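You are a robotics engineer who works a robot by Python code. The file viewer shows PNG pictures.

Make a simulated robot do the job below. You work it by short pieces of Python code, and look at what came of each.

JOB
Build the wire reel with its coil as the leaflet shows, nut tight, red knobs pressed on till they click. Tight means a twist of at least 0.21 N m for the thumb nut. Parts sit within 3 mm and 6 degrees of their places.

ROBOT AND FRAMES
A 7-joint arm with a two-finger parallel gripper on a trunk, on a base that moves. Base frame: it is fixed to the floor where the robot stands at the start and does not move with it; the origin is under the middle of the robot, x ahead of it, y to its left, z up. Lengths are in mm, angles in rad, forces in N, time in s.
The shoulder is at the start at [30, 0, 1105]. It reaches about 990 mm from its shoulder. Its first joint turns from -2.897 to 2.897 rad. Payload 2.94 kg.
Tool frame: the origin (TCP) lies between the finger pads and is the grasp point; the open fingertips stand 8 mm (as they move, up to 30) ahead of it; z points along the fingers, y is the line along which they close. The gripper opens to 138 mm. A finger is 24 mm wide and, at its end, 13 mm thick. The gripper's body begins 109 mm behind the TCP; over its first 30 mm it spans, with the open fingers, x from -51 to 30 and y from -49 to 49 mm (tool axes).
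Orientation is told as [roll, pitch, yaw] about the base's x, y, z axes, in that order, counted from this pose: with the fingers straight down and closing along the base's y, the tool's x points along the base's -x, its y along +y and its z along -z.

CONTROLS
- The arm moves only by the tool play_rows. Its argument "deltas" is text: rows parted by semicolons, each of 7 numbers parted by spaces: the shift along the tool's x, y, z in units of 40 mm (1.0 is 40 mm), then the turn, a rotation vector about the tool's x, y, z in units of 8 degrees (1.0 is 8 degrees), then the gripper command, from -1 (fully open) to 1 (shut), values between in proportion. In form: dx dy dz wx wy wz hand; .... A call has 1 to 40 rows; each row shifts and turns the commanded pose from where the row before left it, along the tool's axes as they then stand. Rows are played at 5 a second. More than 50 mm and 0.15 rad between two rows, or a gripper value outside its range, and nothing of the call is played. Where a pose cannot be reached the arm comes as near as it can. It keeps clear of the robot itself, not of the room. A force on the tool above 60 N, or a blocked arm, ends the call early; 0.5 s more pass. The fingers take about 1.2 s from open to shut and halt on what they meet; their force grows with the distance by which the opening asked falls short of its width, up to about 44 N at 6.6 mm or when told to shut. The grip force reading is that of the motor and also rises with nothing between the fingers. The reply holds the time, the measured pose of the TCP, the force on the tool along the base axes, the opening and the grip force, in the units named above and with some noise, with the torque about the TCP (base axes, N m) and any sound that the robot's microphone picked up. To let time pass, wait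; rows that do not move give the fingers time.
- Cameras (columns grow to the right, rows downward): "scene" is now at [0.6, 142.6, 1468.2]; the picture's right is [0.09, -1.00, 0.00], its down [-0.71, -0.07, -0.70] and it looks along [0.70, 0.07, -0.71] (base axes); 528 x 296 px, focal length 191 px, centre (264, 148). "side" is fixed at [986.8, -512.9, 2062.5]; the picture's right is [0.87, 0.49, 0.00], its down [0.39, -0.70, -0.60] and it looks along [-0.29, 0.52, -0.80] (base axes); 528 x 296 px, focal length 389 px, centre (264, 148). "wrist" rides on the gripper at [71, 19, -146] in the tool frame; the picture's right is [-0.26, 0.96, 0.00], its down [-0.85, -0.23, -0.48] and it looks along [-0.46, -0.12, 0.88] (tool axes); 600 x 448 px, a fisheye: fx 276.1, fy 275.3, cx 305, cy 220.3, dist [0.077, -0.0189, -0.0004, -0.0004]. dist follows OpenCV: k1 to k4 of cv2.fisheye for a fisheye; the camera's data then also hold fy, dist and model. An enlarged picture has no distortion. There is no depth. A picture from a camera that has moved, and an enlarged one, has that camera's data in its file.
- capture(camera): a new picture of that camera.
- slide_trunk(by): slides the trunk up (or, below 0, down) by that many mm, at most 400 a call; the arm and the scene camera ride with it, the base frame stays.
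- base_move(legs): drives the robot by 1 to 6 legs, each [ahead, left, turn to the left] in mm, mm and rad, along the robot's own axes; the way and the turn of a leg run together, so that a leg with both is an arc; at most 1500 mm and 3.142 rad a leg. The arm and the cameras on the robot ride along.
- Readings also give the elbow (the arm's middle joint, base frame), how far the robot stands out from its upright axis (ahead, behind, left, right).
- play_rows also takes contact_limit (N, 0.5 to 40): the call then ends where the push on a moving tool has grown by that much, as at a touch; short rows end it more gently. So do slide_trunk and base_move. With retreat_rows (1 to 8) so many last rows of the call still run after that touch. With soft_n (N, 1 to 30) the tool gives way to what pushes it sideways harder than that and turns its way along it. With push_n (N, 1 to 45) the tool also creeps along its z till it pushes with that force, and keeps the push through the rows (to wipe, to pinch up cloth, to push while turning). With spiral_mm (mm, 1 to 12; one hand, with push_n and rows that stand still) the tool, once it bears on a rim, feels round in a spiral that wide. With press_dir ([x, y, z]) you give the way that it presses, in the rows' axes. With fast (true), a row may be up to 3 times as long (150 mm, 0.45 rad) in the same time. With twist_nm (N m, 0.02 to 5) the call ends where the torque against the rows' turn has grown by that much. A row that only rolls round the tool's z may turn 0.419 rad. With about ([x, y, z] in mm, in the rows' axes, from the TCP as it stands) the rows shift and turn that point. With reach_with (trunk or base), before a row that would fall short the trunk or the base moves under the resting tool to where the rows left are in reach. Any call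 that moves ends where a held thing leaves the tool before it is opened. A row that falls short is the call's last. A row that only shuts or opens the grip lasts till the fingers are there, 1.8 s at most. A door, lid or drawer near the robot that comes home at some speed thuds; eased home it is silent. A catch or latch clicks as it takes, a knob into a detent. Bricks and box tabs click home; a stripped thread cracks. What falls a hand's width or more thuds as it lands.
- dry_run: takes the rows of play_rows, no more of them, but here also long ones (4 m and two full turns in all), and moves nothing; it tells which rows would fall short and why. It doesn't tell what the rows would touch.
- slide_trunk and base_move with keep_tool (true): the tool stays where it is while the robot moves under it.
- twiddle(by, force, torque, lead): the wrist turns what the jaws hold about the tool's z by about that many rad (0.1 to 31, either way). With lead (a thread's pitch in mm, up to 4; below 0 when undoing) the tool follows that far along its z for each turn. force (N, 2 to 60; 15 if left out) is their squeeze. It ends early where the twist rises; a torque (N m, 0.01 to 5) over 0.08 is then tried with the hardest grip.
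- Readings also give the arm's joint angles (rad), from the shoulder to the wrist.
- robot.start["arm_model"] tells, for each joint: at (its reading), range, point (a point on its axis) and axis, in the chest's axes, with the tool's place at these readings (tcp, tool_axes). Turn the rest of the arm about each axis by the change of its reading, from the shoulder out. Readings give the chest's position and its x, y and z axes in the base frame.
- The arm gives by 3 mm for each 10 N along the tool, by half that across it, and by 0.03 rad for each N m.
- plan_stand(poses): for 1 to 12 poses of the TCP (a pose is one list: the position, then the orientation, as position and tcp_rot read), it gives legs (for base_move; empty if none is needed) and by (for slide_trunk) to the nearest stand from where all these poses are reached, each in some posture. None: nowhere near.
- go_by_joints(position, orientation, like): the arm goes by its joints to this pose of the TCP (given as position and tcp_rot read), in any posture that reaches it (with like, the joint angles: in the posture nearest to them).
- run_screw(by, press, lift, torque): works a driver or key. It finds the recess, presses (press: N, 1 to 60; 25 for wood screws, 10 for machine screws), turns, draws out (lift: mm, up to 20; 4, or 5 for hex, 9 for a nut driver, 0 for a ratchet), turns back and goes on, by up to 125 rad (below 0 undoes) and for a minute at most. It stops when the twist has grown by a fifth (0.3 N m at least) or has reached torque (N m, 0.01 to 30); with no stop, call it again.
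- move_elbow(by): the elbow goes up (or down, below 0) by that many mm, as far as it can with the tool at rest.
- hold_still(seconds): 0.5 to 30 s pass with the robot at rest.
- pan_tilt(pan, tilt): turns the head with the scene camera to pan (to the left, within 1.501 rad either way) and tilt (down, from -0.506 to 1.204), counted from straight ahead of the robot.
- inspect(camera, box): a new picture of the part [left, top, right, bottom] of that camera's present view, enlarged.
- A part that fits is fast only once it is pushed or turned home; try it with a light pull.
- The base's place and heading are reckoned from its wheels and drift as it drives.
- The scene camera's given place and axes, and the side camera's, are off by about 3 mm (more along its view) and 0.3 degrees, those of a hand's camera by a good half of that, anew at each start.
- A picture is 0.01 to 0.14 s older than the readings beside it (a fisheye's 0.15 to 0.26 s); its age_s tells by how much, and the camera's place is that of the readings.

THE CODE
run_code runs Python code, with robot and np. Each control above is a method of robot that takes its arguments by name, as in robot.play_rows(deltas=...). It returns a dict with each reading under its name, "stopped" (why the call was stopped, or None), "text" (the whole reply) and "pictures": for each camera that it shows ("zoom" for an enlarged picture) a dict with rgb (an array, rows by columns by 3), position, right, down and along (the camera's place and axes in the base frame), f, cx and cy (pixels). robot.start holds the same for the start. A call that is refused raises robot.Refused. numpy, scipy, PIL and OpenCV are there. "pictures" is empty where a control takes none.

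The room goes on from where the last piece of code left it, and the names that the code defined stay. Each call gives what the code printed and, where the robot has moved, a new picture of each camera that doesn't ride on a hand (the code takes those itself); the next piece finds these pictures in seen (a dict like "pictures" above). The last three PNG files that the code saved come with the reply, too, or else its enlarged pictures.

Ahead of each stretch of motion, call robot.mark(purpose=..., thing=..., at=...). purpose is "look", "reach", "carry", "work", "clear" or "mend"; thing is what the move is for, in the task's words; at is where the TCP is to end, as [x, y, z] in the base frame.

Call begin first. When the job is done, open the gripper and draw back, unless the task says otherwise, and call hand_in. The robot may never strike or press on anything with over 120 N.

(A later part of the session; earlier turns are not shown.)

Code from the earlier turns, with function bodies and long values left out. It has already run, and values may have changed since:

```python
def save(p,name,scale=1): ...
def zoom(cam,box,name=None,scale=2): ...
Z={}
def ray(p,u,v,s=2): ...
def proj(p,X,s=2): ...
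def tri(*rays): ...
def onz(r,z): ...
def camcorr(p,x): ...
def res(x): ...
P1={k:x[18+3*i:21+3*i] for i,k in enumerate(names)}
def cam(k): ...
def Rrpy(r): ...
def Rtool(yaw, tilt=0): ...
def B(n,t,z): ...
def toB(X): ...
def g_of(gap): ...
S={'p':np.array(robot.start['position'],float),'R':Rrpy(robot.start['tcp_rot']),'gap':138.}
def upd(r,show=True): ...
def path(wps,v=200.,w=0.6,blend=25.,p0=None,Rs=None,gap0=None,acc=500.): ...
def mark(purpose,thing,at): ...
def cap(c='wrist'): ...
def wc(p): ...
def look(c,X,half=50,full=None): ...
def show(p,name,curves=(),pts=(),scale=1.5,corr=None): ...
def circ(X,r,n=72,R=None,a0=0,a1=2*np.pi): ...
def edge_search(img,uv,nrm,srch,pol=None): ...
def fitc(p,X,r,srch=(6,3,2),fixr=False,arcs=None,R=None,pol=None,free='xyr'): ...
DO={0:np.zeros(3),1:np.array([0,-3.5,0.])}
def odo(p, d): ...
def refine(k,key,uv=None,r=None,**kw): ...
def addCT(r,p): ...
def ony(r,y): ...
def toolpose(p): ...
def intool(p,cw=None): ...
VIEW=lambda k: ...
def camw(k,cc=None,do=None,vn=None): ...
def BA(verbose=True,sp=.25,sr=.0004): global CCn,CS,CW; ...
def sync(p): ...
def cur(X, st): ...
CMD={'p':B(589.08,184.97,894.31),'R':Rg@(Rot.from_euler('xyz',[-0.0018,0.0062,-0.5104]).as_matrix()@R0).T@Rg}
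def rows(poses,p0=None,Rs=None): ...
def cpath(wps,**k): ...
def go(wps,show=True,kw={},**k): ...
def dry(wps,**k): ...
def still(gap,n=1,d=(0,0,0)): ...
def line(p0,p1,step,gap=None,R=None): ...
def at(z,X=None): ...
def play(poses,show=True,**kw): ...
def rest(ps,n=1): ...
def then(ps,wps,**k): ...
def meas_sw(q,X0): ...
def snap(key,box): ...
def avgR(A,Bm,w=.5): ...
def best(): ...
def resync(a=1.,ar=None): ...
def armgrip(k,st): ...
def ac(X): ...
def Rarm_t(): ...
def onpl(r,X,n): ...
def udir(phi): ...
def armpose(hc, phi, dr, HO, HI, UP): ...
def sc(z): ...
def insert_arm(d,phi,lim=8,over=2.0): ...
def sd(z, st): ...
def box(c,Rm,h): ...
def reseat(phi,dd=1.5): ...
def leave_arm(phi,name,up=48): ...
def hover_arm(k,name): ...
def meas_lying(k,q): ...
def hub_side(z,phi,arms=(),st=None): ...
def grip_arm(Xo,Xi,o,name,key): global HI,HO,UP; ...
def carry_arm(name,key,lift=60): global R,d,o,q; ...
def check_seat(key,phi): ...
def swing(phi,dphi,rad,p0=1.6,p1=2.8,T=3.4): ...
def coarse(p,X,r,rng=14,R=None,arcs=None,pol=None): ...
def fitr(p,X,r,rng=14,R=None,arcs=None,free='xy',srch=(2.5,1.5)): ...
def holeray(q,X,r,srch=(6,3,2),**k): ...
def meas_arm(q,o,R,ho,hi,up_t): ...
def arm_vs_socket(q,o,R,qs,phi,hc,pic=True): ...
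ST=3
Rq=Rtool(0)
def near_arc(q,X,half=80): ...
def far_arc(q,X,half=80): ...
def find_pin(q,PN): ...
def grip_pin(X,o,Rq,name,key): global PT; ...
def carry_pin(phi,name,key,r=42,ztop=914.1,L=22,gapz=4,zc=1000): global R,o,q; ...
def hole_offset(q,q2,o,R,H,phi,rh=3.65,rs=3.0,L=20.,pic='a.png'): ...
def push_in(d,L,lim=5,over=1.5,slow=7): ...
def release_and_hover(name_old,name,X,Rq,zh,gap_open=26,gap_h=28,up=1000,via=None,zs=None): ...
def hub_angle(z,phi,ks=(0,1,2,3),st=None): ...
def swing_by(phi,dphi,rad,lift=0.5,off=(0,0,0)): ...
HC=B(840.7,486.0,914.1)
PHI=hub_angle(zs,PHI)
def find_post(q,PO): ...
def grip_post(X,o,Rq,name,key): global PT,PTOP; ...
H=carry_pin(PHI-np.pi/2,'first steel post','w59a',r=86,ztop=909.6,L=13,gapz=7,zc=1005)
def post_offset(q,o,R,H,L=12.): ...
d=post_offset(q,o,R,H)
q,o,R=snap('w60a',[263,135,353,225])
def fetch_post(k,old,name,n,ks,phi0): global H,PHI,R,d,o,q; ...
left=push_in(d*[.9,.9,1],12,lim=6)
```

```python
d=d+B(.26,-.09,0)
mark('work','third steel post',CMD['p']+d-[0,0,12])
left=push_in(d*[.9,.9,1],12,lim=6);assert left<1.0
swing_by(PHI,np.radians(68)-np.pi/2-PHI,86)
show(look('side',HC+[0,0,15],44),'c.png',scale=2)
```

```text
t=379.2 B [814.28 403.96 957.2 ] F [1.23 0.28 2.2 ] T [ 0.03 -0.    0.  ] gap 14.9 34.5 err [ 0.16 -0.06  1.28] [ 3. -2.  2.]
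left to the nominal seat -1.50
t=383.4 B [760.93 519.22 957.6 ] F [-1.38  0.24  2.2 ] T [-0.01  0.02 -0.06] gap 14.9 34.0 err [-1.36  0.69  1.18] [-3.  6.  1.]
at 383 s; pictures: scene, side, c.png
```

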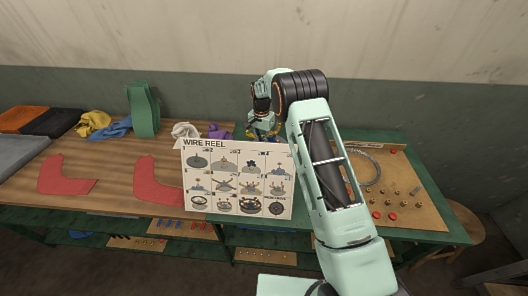

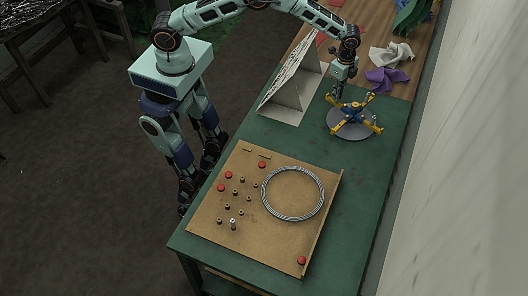

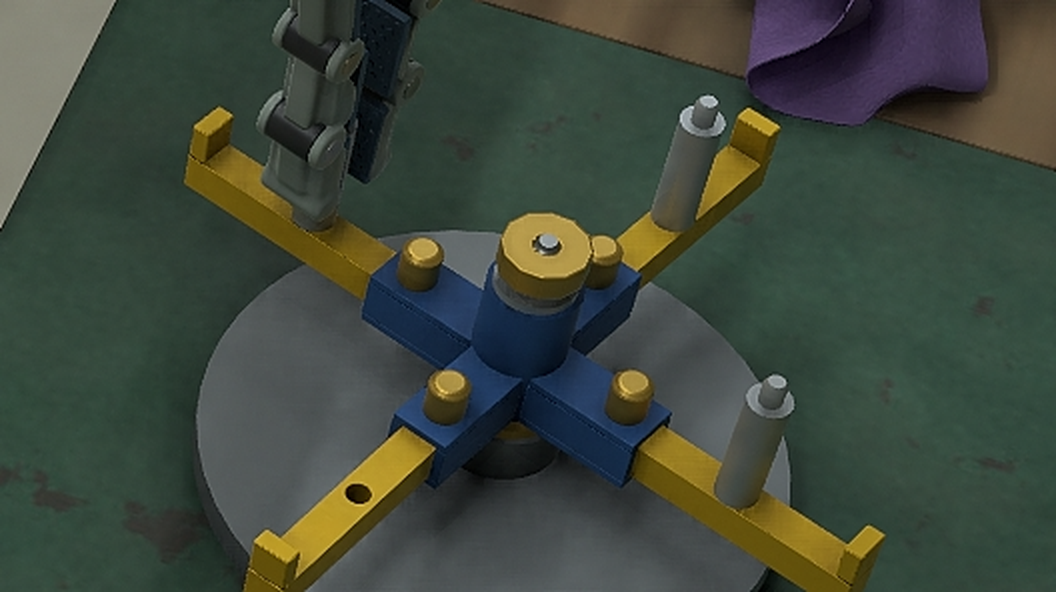

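```python
_ha=hub_angle
def hub_angle(z,phi,ks=(0,1,2,3),st=None):
    if len(ks)>1: return _ha(z,phi,ks,st)
    qs=sd(z,ST);_,X,e=holeray(qs,HC+86*udir(phi)-[0,0,4.6],4.25,srch=(5,));dd=toB(X)-[840.85,486.3,0]
    ph=np.arctan2(-dd[1],-dd[0]);print('phi %.2f r %.2f'%(np.degrees(ph),np.hypot(*dd[:2])),e);show(qs,'b.png',[circ(X,4.25,24)],scale=2);return ph
fetch_post(4,'third steel post','fourth steel post',67,(0,),np.radians(68.5))
```

```text
t=389.8 B [ 612.77 -130.45  964.4 ] F [-0.24 -0.38  0.2 ] T [ 0.01 -0.   -0.02] gap 29.3 0.1 err [-0.35 -0.18 -1.6 ] [-0.  1.  3.]
     ['mean force: [-0.09, 0.05, -0.03]']
cam-pose [ 613.71 -131.36  965.91] err [ 0.59 -1.1  -0.09] [-2. -1.  3.]
post base [ 612.25 -130.37  858.8 ] 0.12 shoulder [ 612.48 -130.25  917.3 ] 0.09
t=392.7 B [ 610.95 -128.56  918.6 ] F [ 0.59 -0.16  0.9 ] T [-0.02  0.    0.02] gap 15.2 38.6 err [-0.88  0.98 -1.4 ] [-0.  1.  3.]
     ['mean force: [0.1, 0.01, 0.24]']
cam-pose [ 611.68 -130.46  919.22] err [-0.16 -0.93 -0.78] [-2.  0.  1.]
body foot in tool [-0.52 -0.35 46.87] 0.14 shoulder [-0.23  0.03  1.86] 0.25 tip [-0.18  0.09 -7.24] 2.8 0.1
phi 69.36 r 86.02 0.07846758748847915
t=397.9 B [808.38 405.26 976.7 ] F [-0.43 -0.26 -1.1 ] T [ 0.02 -0.    0.02] gap 15.2 38.7 err [-1.49  0.1   0.53] [2. 2. 1.]
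     ['mean force: [0.43, 0.04, -0.7]']
cam-pose [808.6  404.85 975.96] err [-1.28 -0.31 -0.2 ] [ 1. -3. -0.]
res 0.08 0.22 hole [810.12 405.49 908.72] foot now [-0.21 -0.18 46.87] move [ 0.85  0.23 -8.38]
at 398 s; pictures: scene, side, b.png, a.png
```

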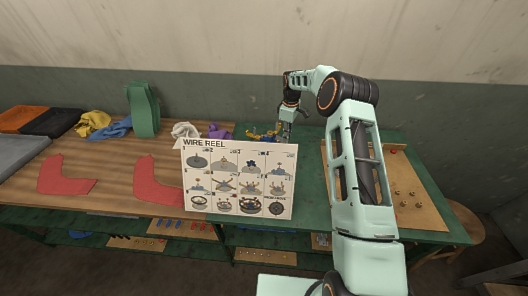

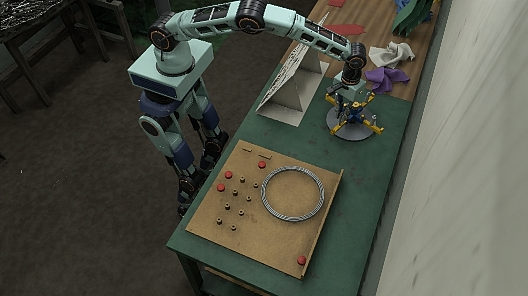

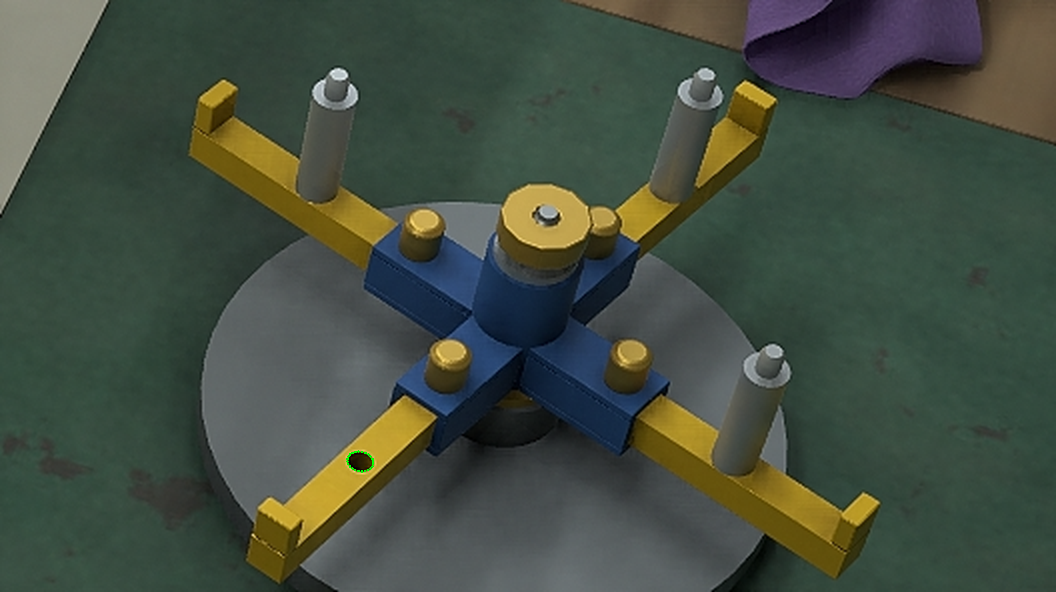

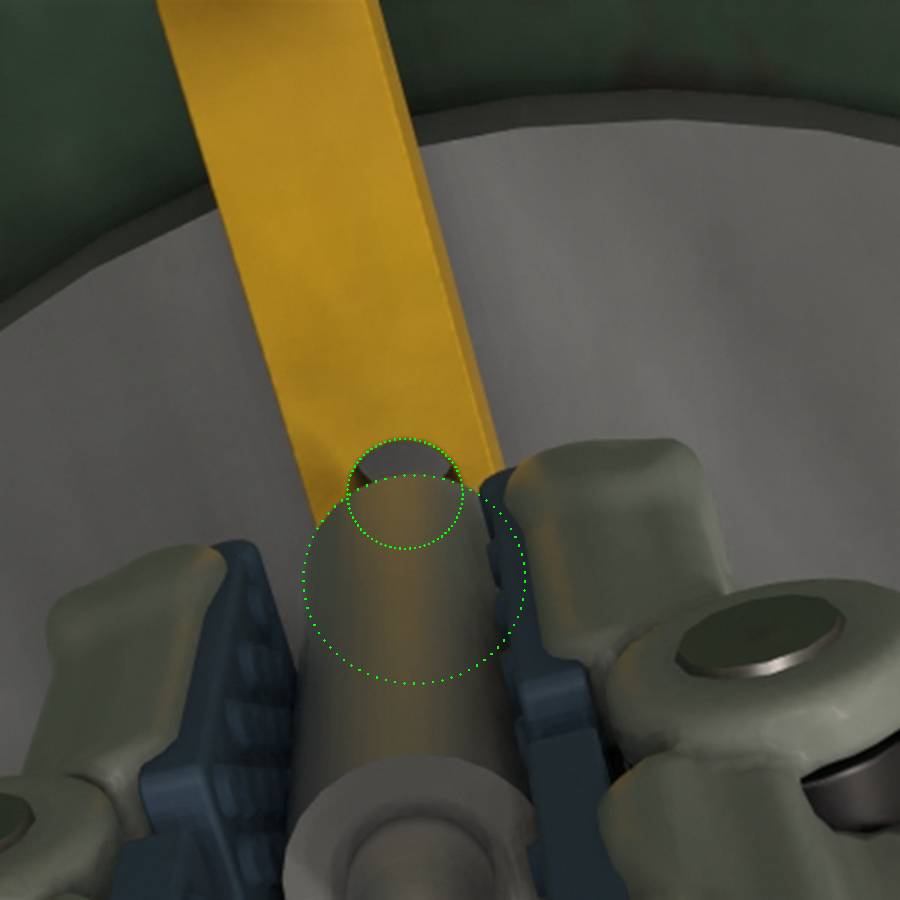

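```python
mark('work','fourth steel post',CMD['p']+d-[0,0,12])
left=push_in(d*[.9,.9,1],12,lim=6);assert left<1.0
zc_=robot.inspect(camera='side',box=[236,160,352,226])['pictures']['zoom'];qs=sd(zc_,3)
C0=B(751,69,871)
for r0,z0 in[(108,869),(96,869)]:
    X,r_,e=fitr(qs,at(z0,C0),r0,rng=14,free='xyr',srch=(5,3,2));print(toB(X),r_,e)
show(qs,'a.png',[circ(at(870,C0),108,120),circ(at(870,C0),96,120)],scale=2)
qq=camw('w2a');qq2=camw('w1c')
show(camw('w4b'),'b.png',[circ(B(749,67.5,870),108,200),circ(B(749,67.5,870),96,200),circ(B(749,67.5,859),108,200)],scale=2)
show(camw('w1c'),'c.png',[circ(B(749,67.5,870),108,200),circ(B(749,67.5,870),96,200),circ(B(749,67.5,859),108,200)],scale=2)
```

```text
t=401.4 B [807.53 405.75 955.7 ] F [ 0.21 -0.93  1.3 ] T [-0.01 -0.03  0.03] gap 15.2 38.8 err [-3.12  0.38  1.41] [ 1. -4. -1.]
left to the nominal seat -1.50
[744.73  74.9  869.  ] 108.88273943568808 0.10462723378535696
[750.37  66.92 869.  ] 99.47428828190364 0.5802501270071193
at 401 s; pictures: scene, side, a.png, b.png, c.png
```

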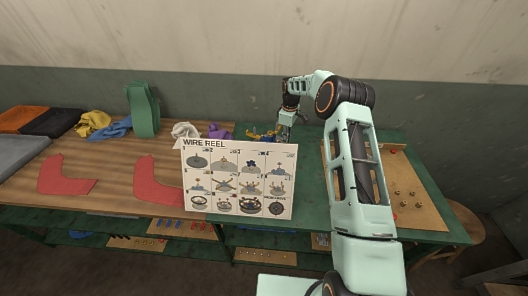

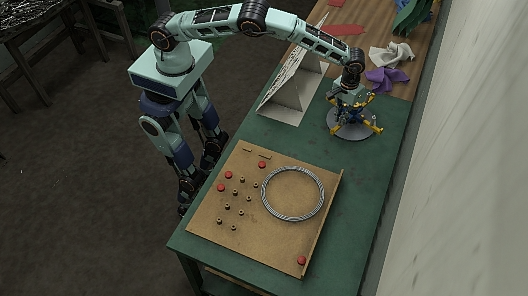

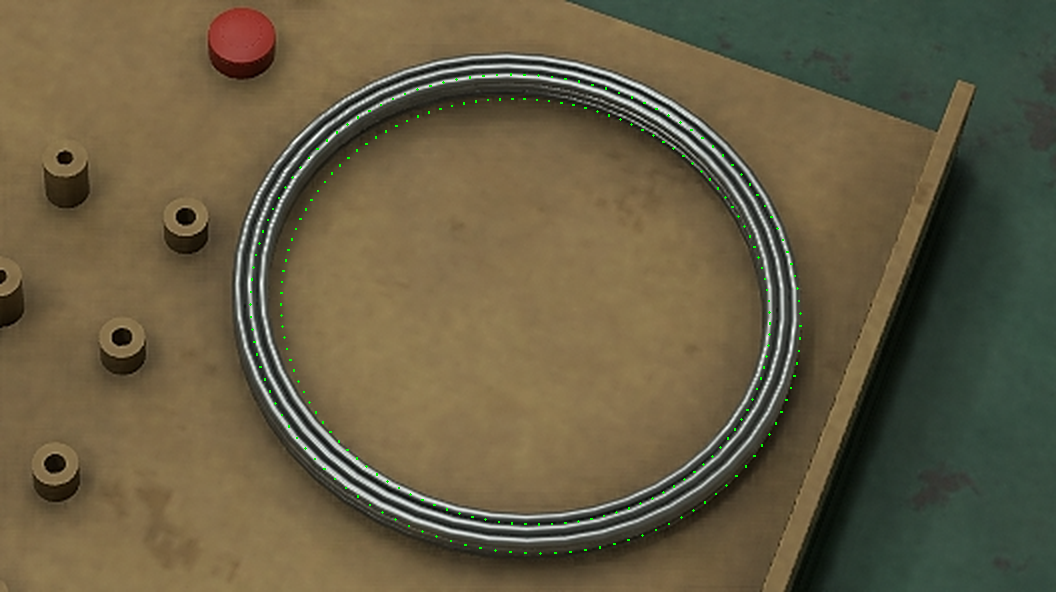

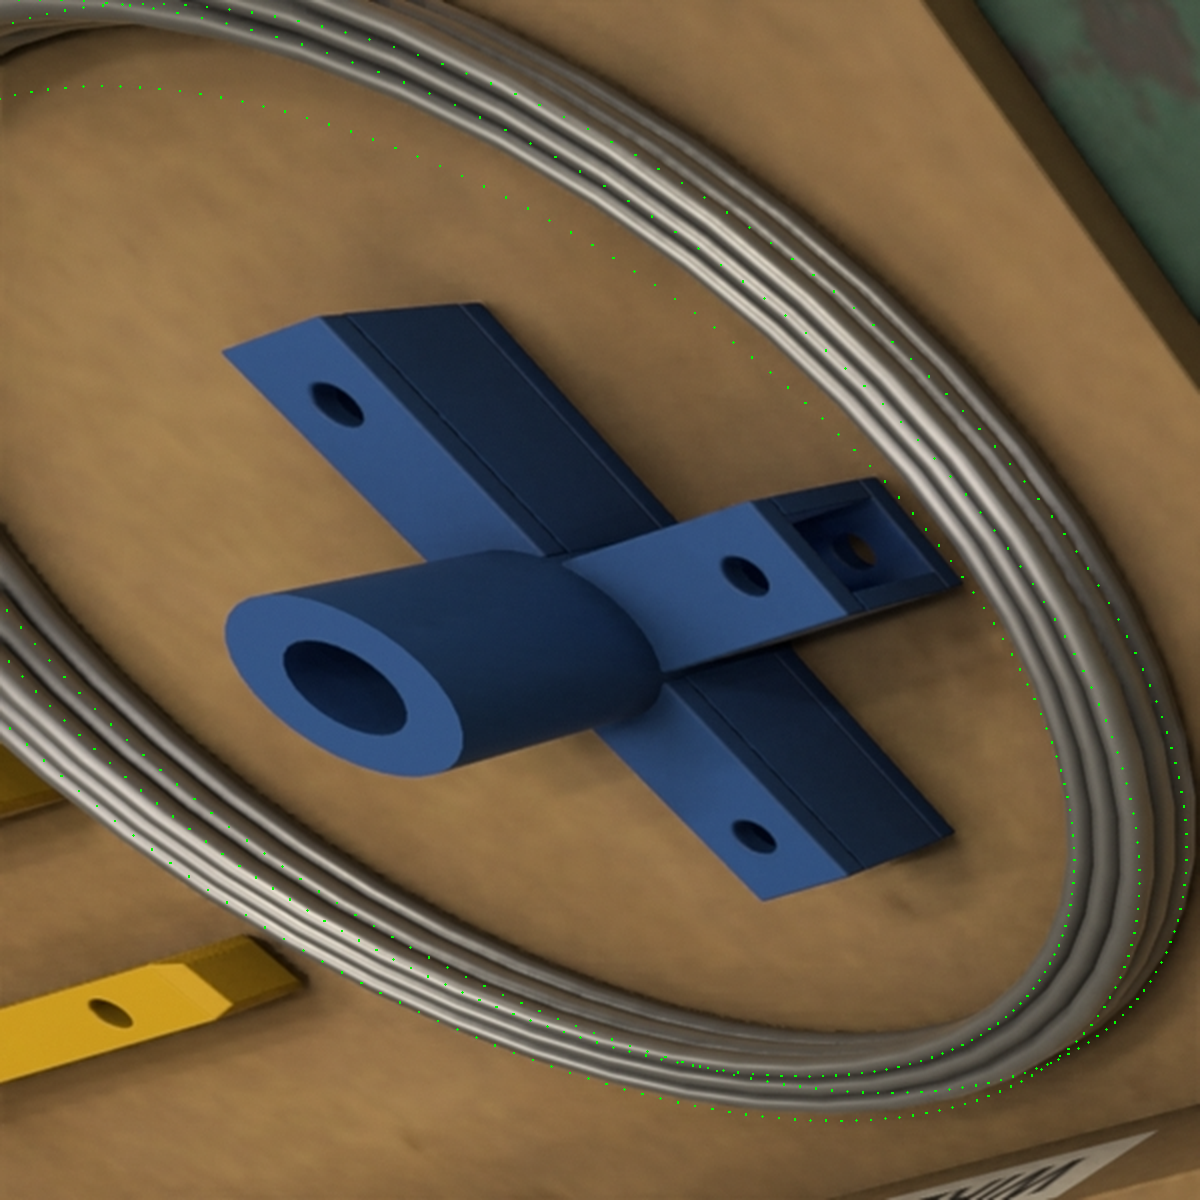

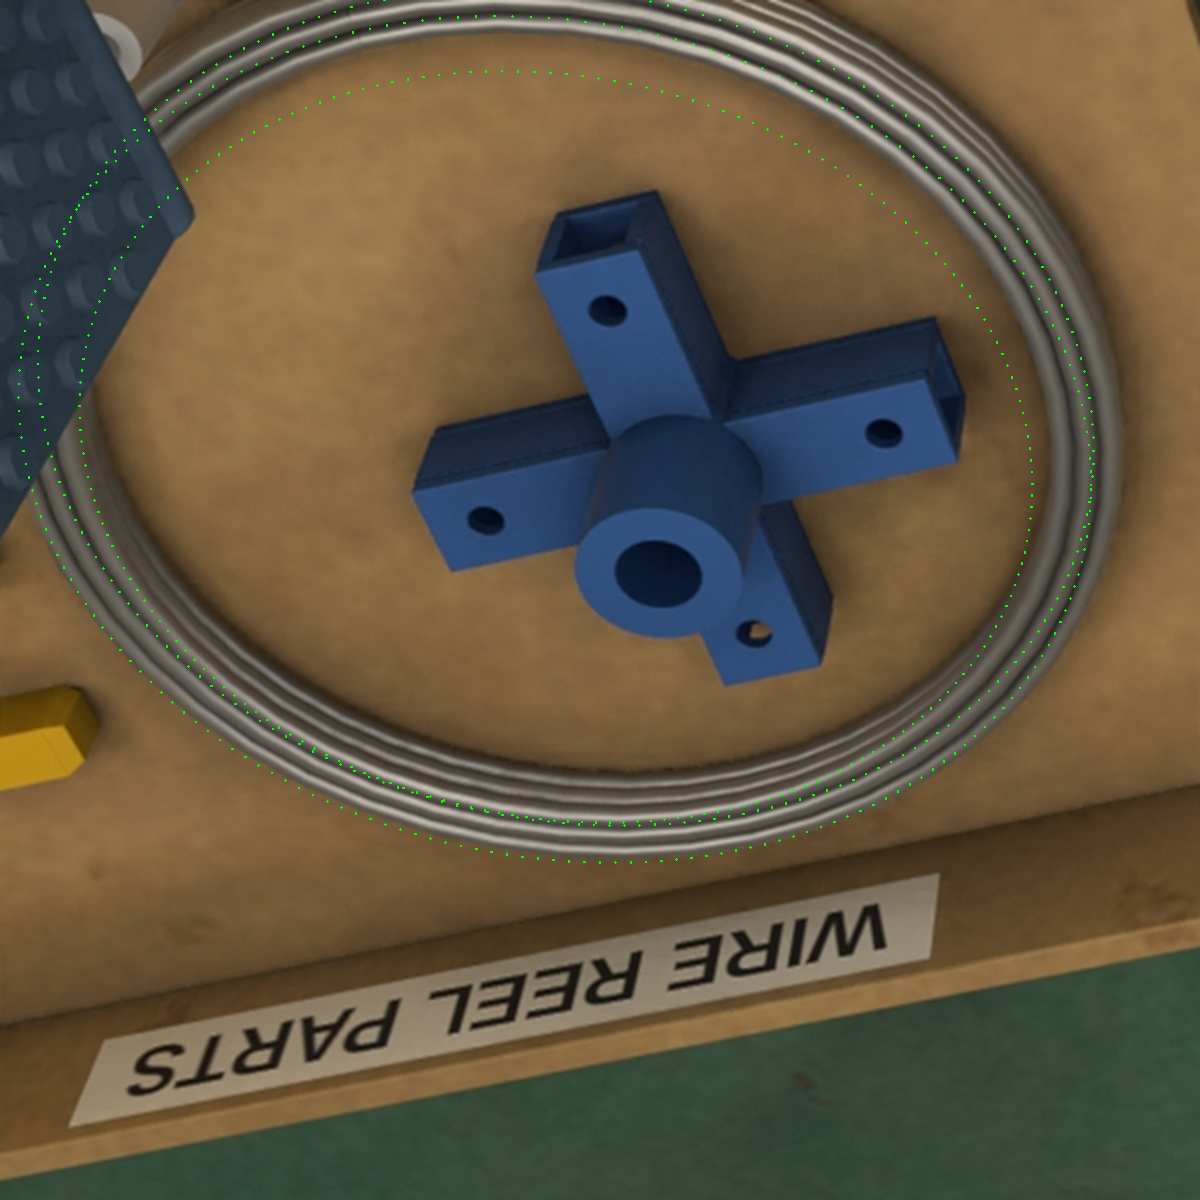

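```python
import inspect as _i
print(CMD, ST, DO, HC, PHI)
print({k:np.round(toB(v),1) for k,v in P1.items()})
print(S.keys())
```

```text
{'p': array([765.64, 485.04, 954.29]), 'R': array([[-0.26, -0.97,  0.  ],
       [-0.97,  0.26,  0.  ],
       [-0.  ,  0.  , -1.  ]])} 3 {0: array([0., 0., 0.]), 1: array([-2.04, -2.34,  0.  ]), 2: array([-2.04, -2.34,  0.  ]), 3: array([-3.11, -1.46,  0.  ])} [787.41 568.29 914.1 ] 1.2105722582623246
{'swash': array([512. , 183.4, 869.9]), 'bwash': array([587. , 183.4, 871. ]), 'kA': array([593.3, 137.2, 878. ]), 'kB': array([499.8,  47.1, 877. ]), 'kC': array([499.5, -12.3, 877.1]), 'kD': array([ 856.2, -146. ,  878. ]), 'hub': array([748.8,  95.9, 909.1]), 'hubL': array([748.8, 137.9, 880.4]), 'hubR': array([748.7,  54. , 880.4]), 'hubF': array([706.8,  96. , 880.4]), 'pin1': array([556.8,  48.5, 896.2]), 'pin2': array([557.1, -11.4, 896.2]), 'pin3': array([557.1, -71.5, 896.2]), 'pin4': array([ 557.1, -131.4,  896.2]), 'post1': array([610. ,  48.6, 926.5]), 'post2': array([610.1, -11.6, 926.4]), 'post3': array([610.1, -71.6, 926.3]), 'post4': array([ 609.9, -131.4,  926.5]), 'nut': array([ 598.7, -173.5,  873.8]), 'aDo': array([523.3, -98.5, 872.7]), 'aDi': array([ 518.8, -142.3,  872.7]), 'a1i': array([692.9, -82.6, 872.7]), 'a1o': array([ 692.9, -126.6,  872.7]), 'a2i': array([740.9, -82.6, 872.7]), 'a2o': array([ 740.9, -126.6,  872.7]), 'a3i': array([789. , -82.6, 872.7]), 'a3o': array([ 788.9, -126.6,  872.7]), 'trayFL': array([462.5, 215.8, 863.9]), 'hubB': array([790.8,  95.9, 880.4]), 'stud': array([837.6, 484.5, 963.8]), 'collar': array([837.6, 484.5, 889.1])}
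dict_keys(['p', 'R', 'gap', 'r', 'cp', 'cR'])
at 401 s; pictures: none, as the robot has not moved
```

```python
zs=robot.capture(camera='side')['pictures']['side']
zc_=robot.capture(camera='scene')['pictures']['scene']
show(zs,'side.png',scale=2.5);show(zc_,'scene.png',scale=2.5)
z=look('side',B(745,75,865),50)
show(sd(z,3),'coil_side.png',curves=[circ(B(744.7,74.9,871),109.5),circ(B(744.7,74.9,871),96.5)],scale=2)
print(S['r'])
```

```text
{'stopped': None, 'text': "clock: 401.4\nposition: [762.5, 485.1, 955.7]\ntcp_rot: [-0.003, -0.002, 1.311]\ncontact_force: [0.3, -0.9, 1.3]\ntorque: [-0.01, -0.03, 0.03]\nfinger_gap: 15.2\ngrasp_force: 38.8\njoint angles: [-0.002, 1.072, 0.316, 1.014, -0.311, 1.096, -0.911]\nelbow: [455.5, 371.1, 1356.7]\njoints allow a turn about the tool's z of: [4.363, -2.269]\ntrunk travel left (down, up): [-435.0, 19.0]\nrobot x, y, heading: [99.5, 324.9, 0.1]\nstands out: [731.0, 283.0, 283.0, 283.0]\nchest position: [99.3, 322.4, 1214.8]\nchest axes: [[0.9952, 0.0974, 0.0002], [-0.0974, 0.9952, 0.0001], [-0.0002, -0.0001, 1.0]]\nhead pan, tilt: [0.093, 0.794]", 'clock': 401.4, 'position': [762.5, 485.1, 955.7], 'tcp_rot': [-0.003, -0.002, 1.311], 'contact_force': [0.3, -0.9, 1.3], 'torque': [-0.01, -0.03, 0.03], 'finger_gap': 15.2, 'grasp_force': 38.8, 'joint angles': [-0.002, 1.072, 0.316, 1.014, -0.311, 1.096, -0.911], 'elbow': [455.5, 371.1, 1356.7], "joints allow a turn about the tool's z of": [4.363, -2.269], 'trunk travel left (down, up)': [-435.0, 19.0], 'robot x, y, heading': [99.5, 324.9, 0.1], 'stands out': [731.0, 283.0, 283.0, 283.0], 'chest position': [99.3, 322.4, 1214.8], 'chest axes': [[0.9952, 0.0974, 0.0002], [-0.0974, 0.9952, 0.0001], [-0.0002, -0.0001, 1.0]], 'head pan, tilt': [0.093, 0.794], 'pictures': {}}
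at 401 s; pictures: side.png, scene.png, coil_side.png
```

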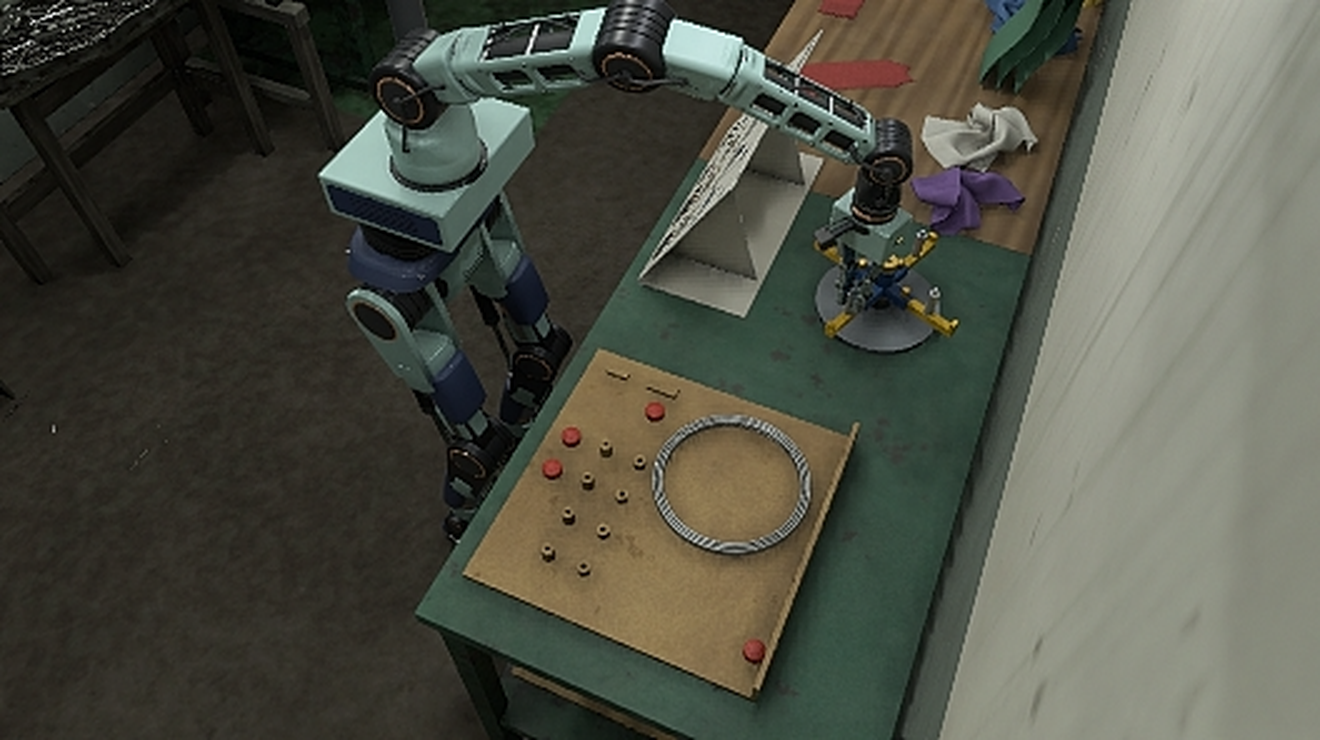

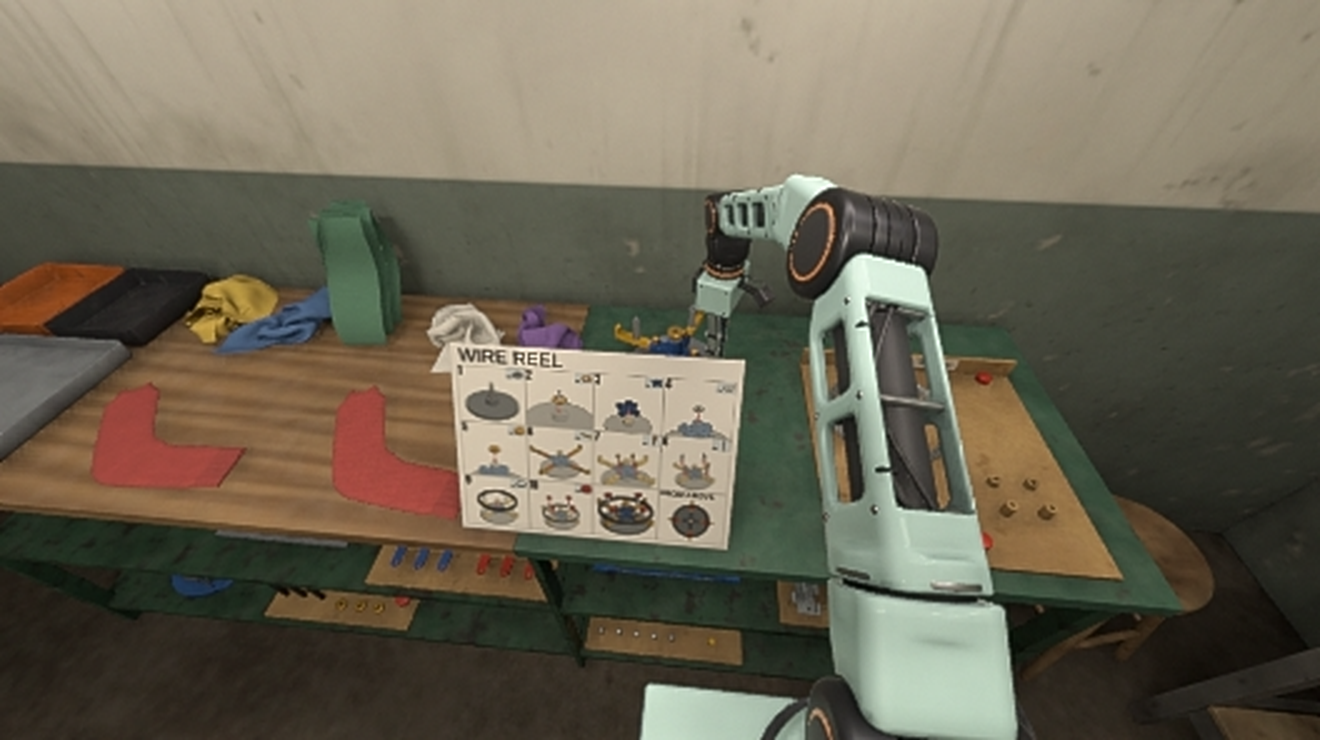

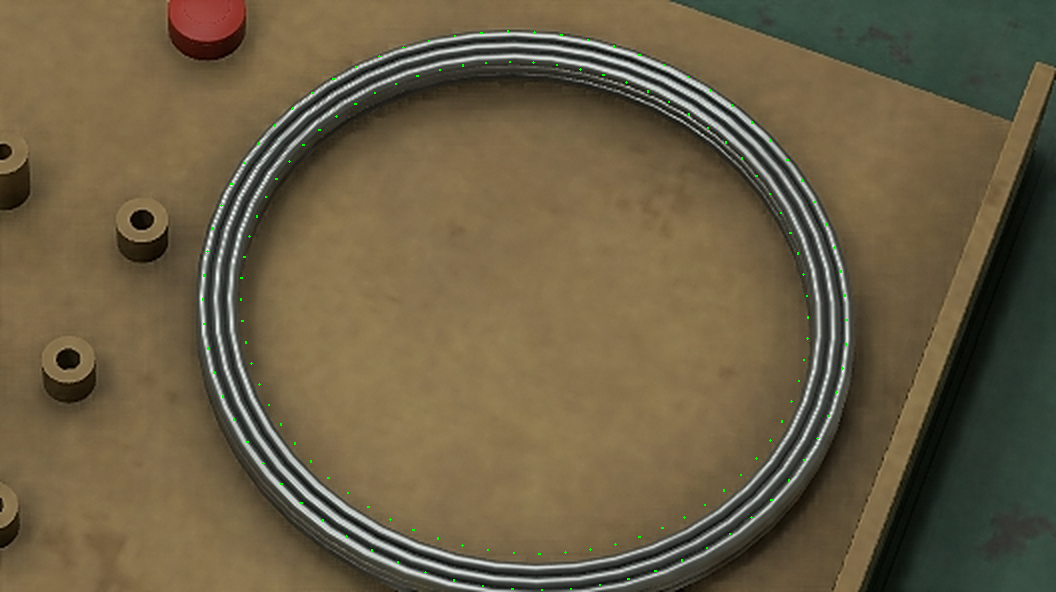

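```python
z=robot.inspect(camera='scene',box=[182,187,244,222])['pictures']['zoom'];show(z,'l1.png',scale=2.2)
z=robot.inspect(camera='scene',box=[234,187,296,222])['pictures']['zoom'];show(z,'l2.png',scale=2.2)
z=look('side',HC,44);show(z,'l3.png',scale=2.2)
```

```text
at 401 s; pictures: l1.png, l2.png, l3.png
```

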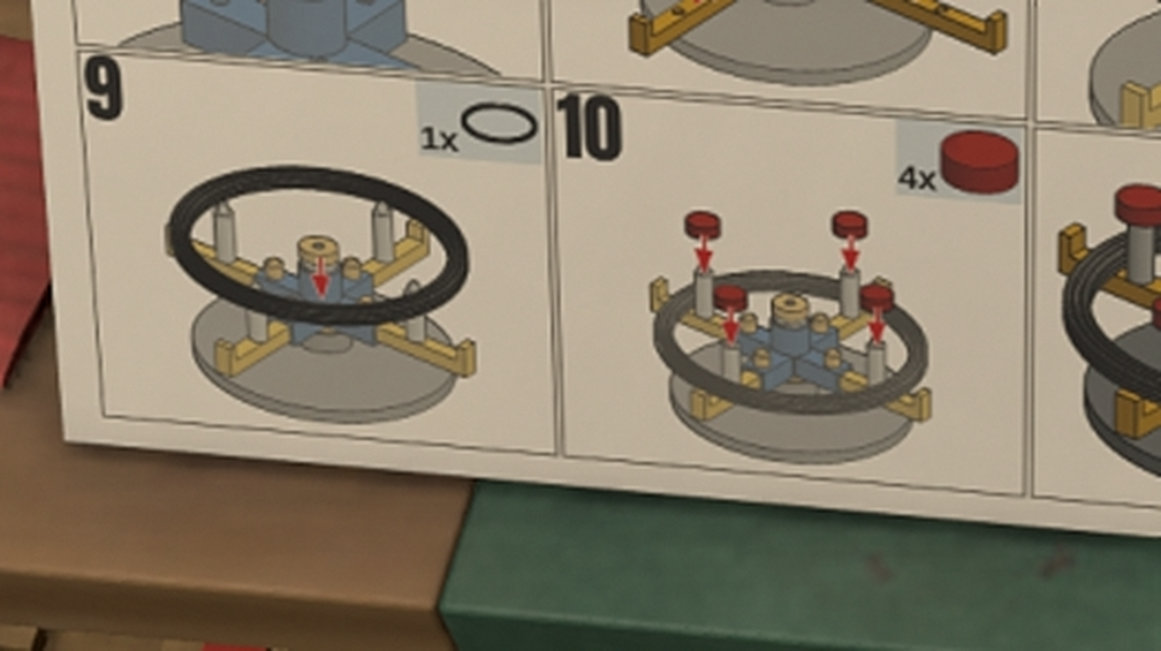

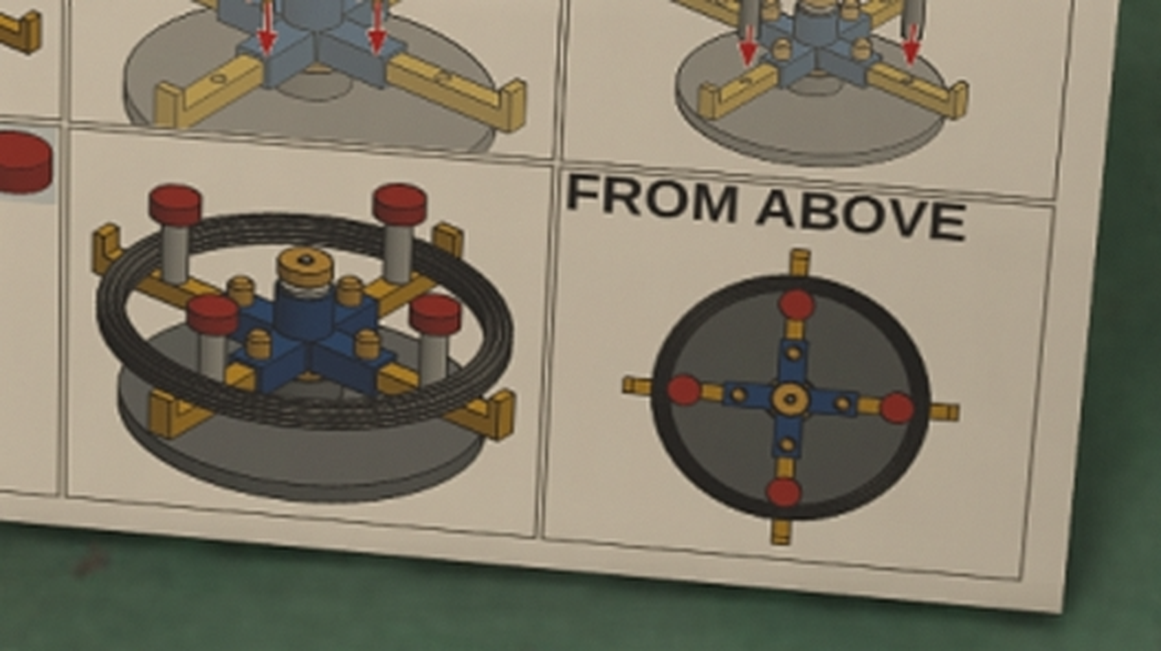

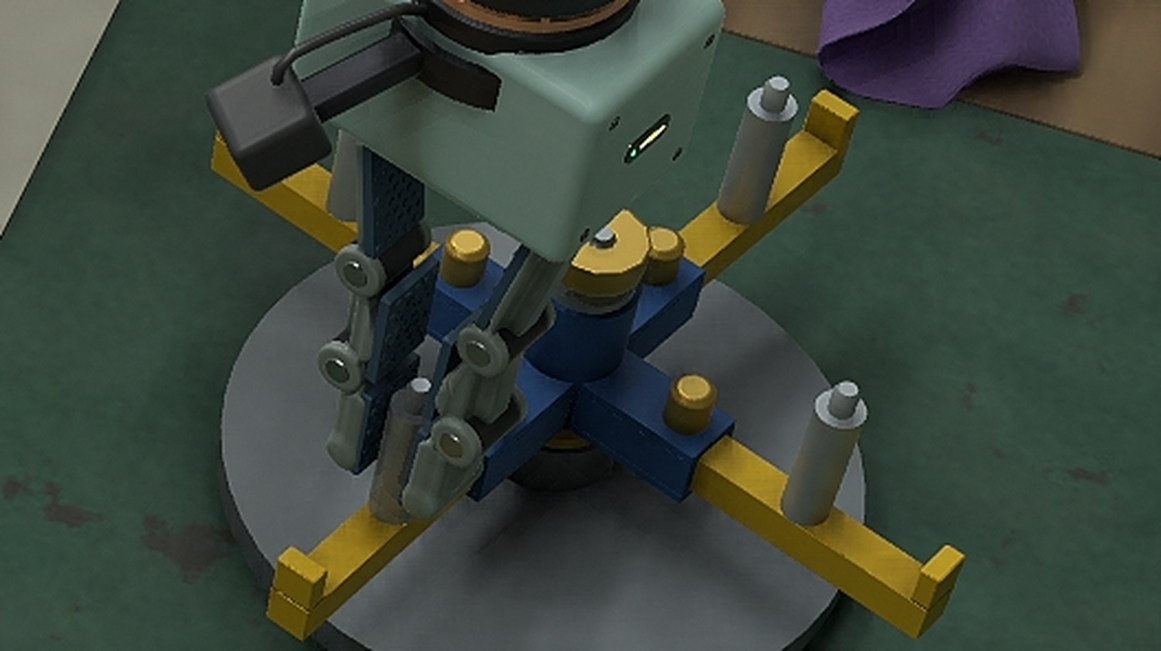

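```python
CC=B(744.7,74.9,865);PSI=np.radians(-25.)
Rc=Rtool(PSI+np.pi/2)
G=CC+103.2*udir(PSI)
p=CMD['p'].copy();mark('clear','post',at(1005,p))
g0=S['r']['finger_gap']
ps=[(p+[0,0,.5],CMD['R'],g0+1),(p+[0,0,1],CMD['R'],g0+8),(p+[0,0,2],CMD['R'],28)]
play(then(ps,[(at(1005,p),None,28)]))
mark('reach','coil',at(890,G))
ps=cpath([(B(755,290,1005),Rc,None),(at(950,G)+B(3,8,0),Rc,28),(at(916,G),Rc,28)],v=230)
t=robot.dry_run(deltas=rows(ps))['text'];assert 'every row' in t,t
play(rest(ps,3))
zf=robot.capture(camera='wrist')['pictures']['wrist'];show(zf,'w.png',scale=1.8)
q,o,R=snap('coil_h',[240,120,380,260])
show(q,'w2.png',curves=[circ(at(871,CC),109.5,360),circ(at(871,CC),96.5,360)],pts=[o+R@[0,0,30.4]],scale=1.8)
z=look('side',HC,44);show(z,'l3.png',scale=2.2);Z['posts_done']=z
```

```text
t=403.5 B [ 808.29  406.37 1005.3 ] F [0.14 0.39 0.3 ] T [ 0.02 -0.02 -0.02] gap 27.8 0.0 err [-2.35  1.    0.3 ] [ 1. -4. -1.]
t=406.6 B [651.33 119.13 914.5 ] F [-0.45 -0.46  0.  ] T [-0.01 -0.01 -0.02] gap 27.8 0.0 err [ 0.16  0.62 -1.5 ] [0. 1. 1.]
     ['mean force: [0.24, -0.02, 0.07]']
cam-pose [650.56 118.31 914.63] err [-0.61 -0.2  -1.37] [-1. -0. -0.]
at 407 s; pictures: scene, side, w.png, w2.png, l3.png
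```

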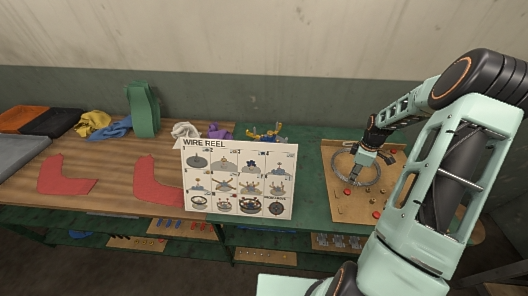

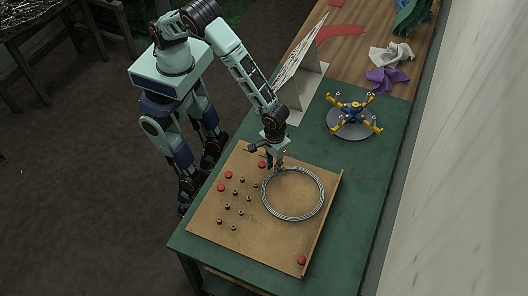

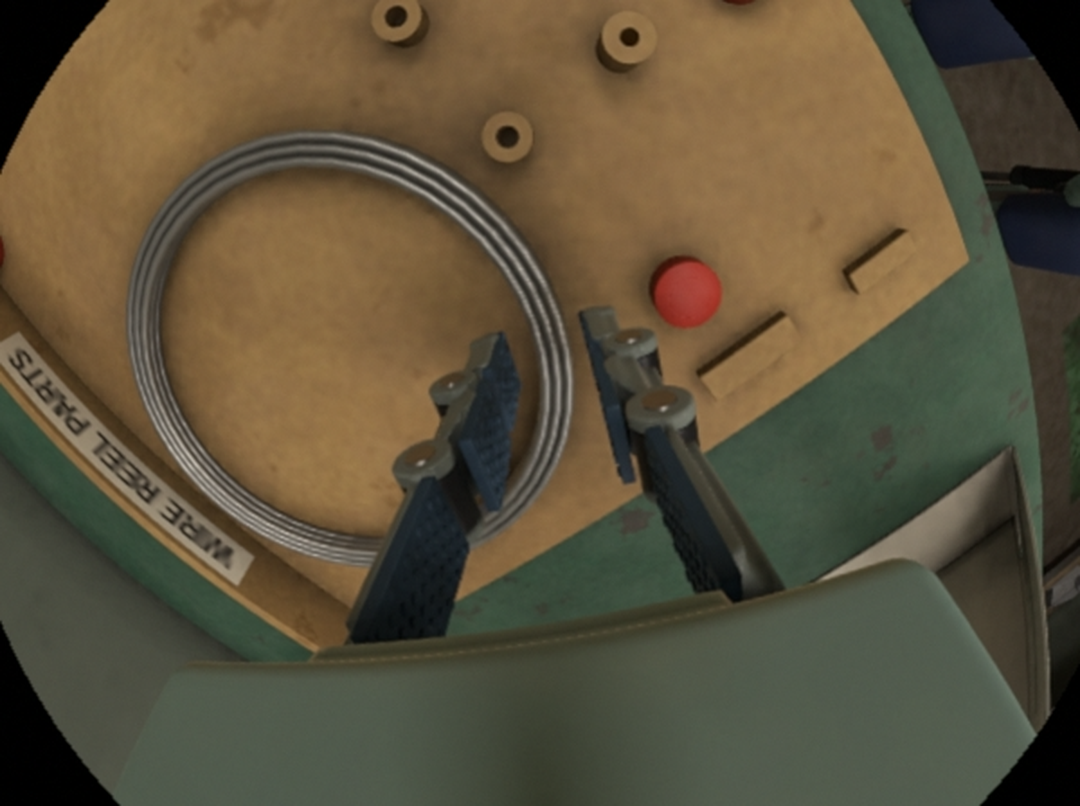

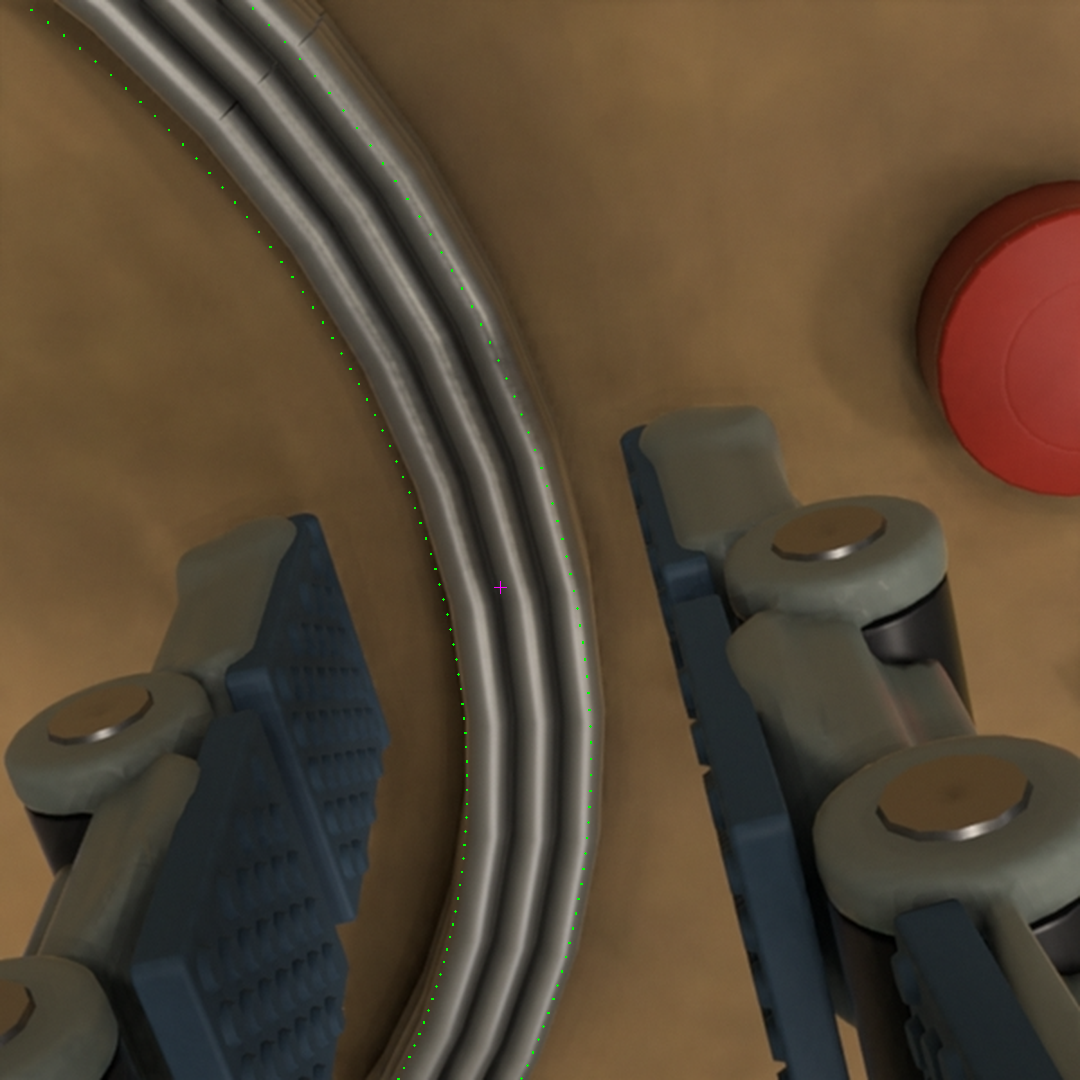

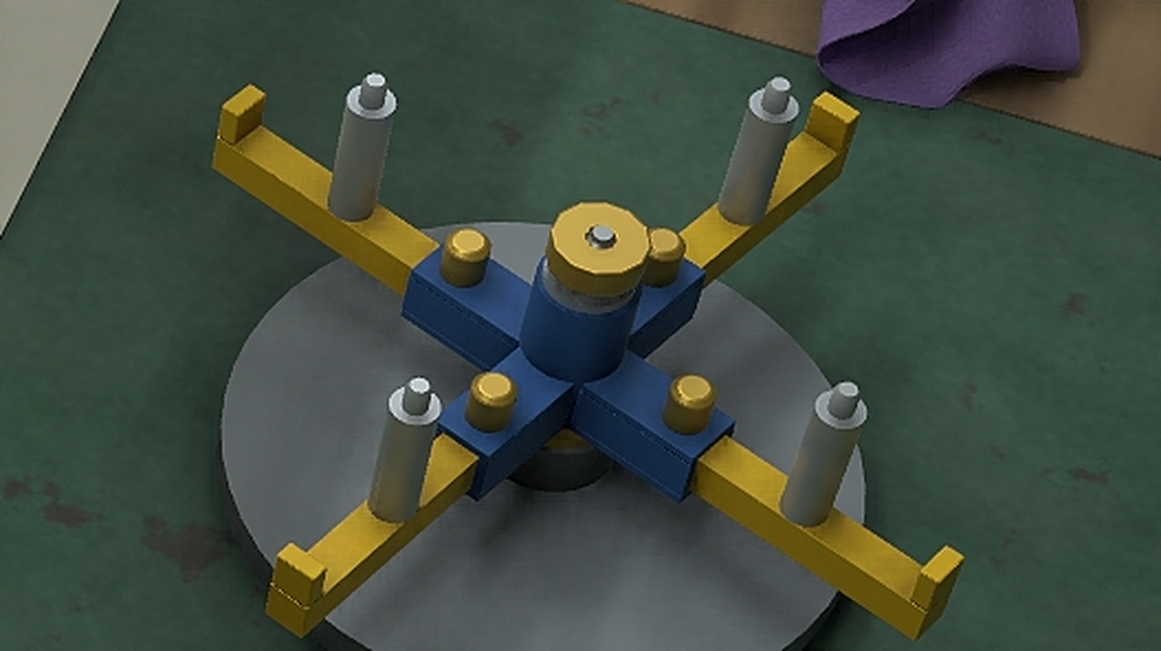

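```python
qa,_,_=snap('coil_a',[60,60,330,330])
show(qa,'w.png',curves=[circ(at(868,CC),111,360),circ(at(868,CC),98,360)],scale=1.8)
qb,_,_=snap('coil_b',[60,130,140,210]);show(qb,'w2.png',scale=1.5)
qk,_,_=snap('kA_h',[340,120,420,200]);show(qk,'w3.png',scale=1.5)
```

```text
cam-pose [650.56 118.31 914.63] err [-0.61 -0.2  -1.37] [-1. -0. -0.]
cam-pose [650.56 118.31 914.63] err [-0.61 -0.2  -1.37] [-1. -0. -0.]
cam-pose [650.56 118.31 914.63] err [-0.61 -0.2  -1.37] [-1. -0. -0.]
at 407 s; pictures: w.png, w2.png, w3.png
```

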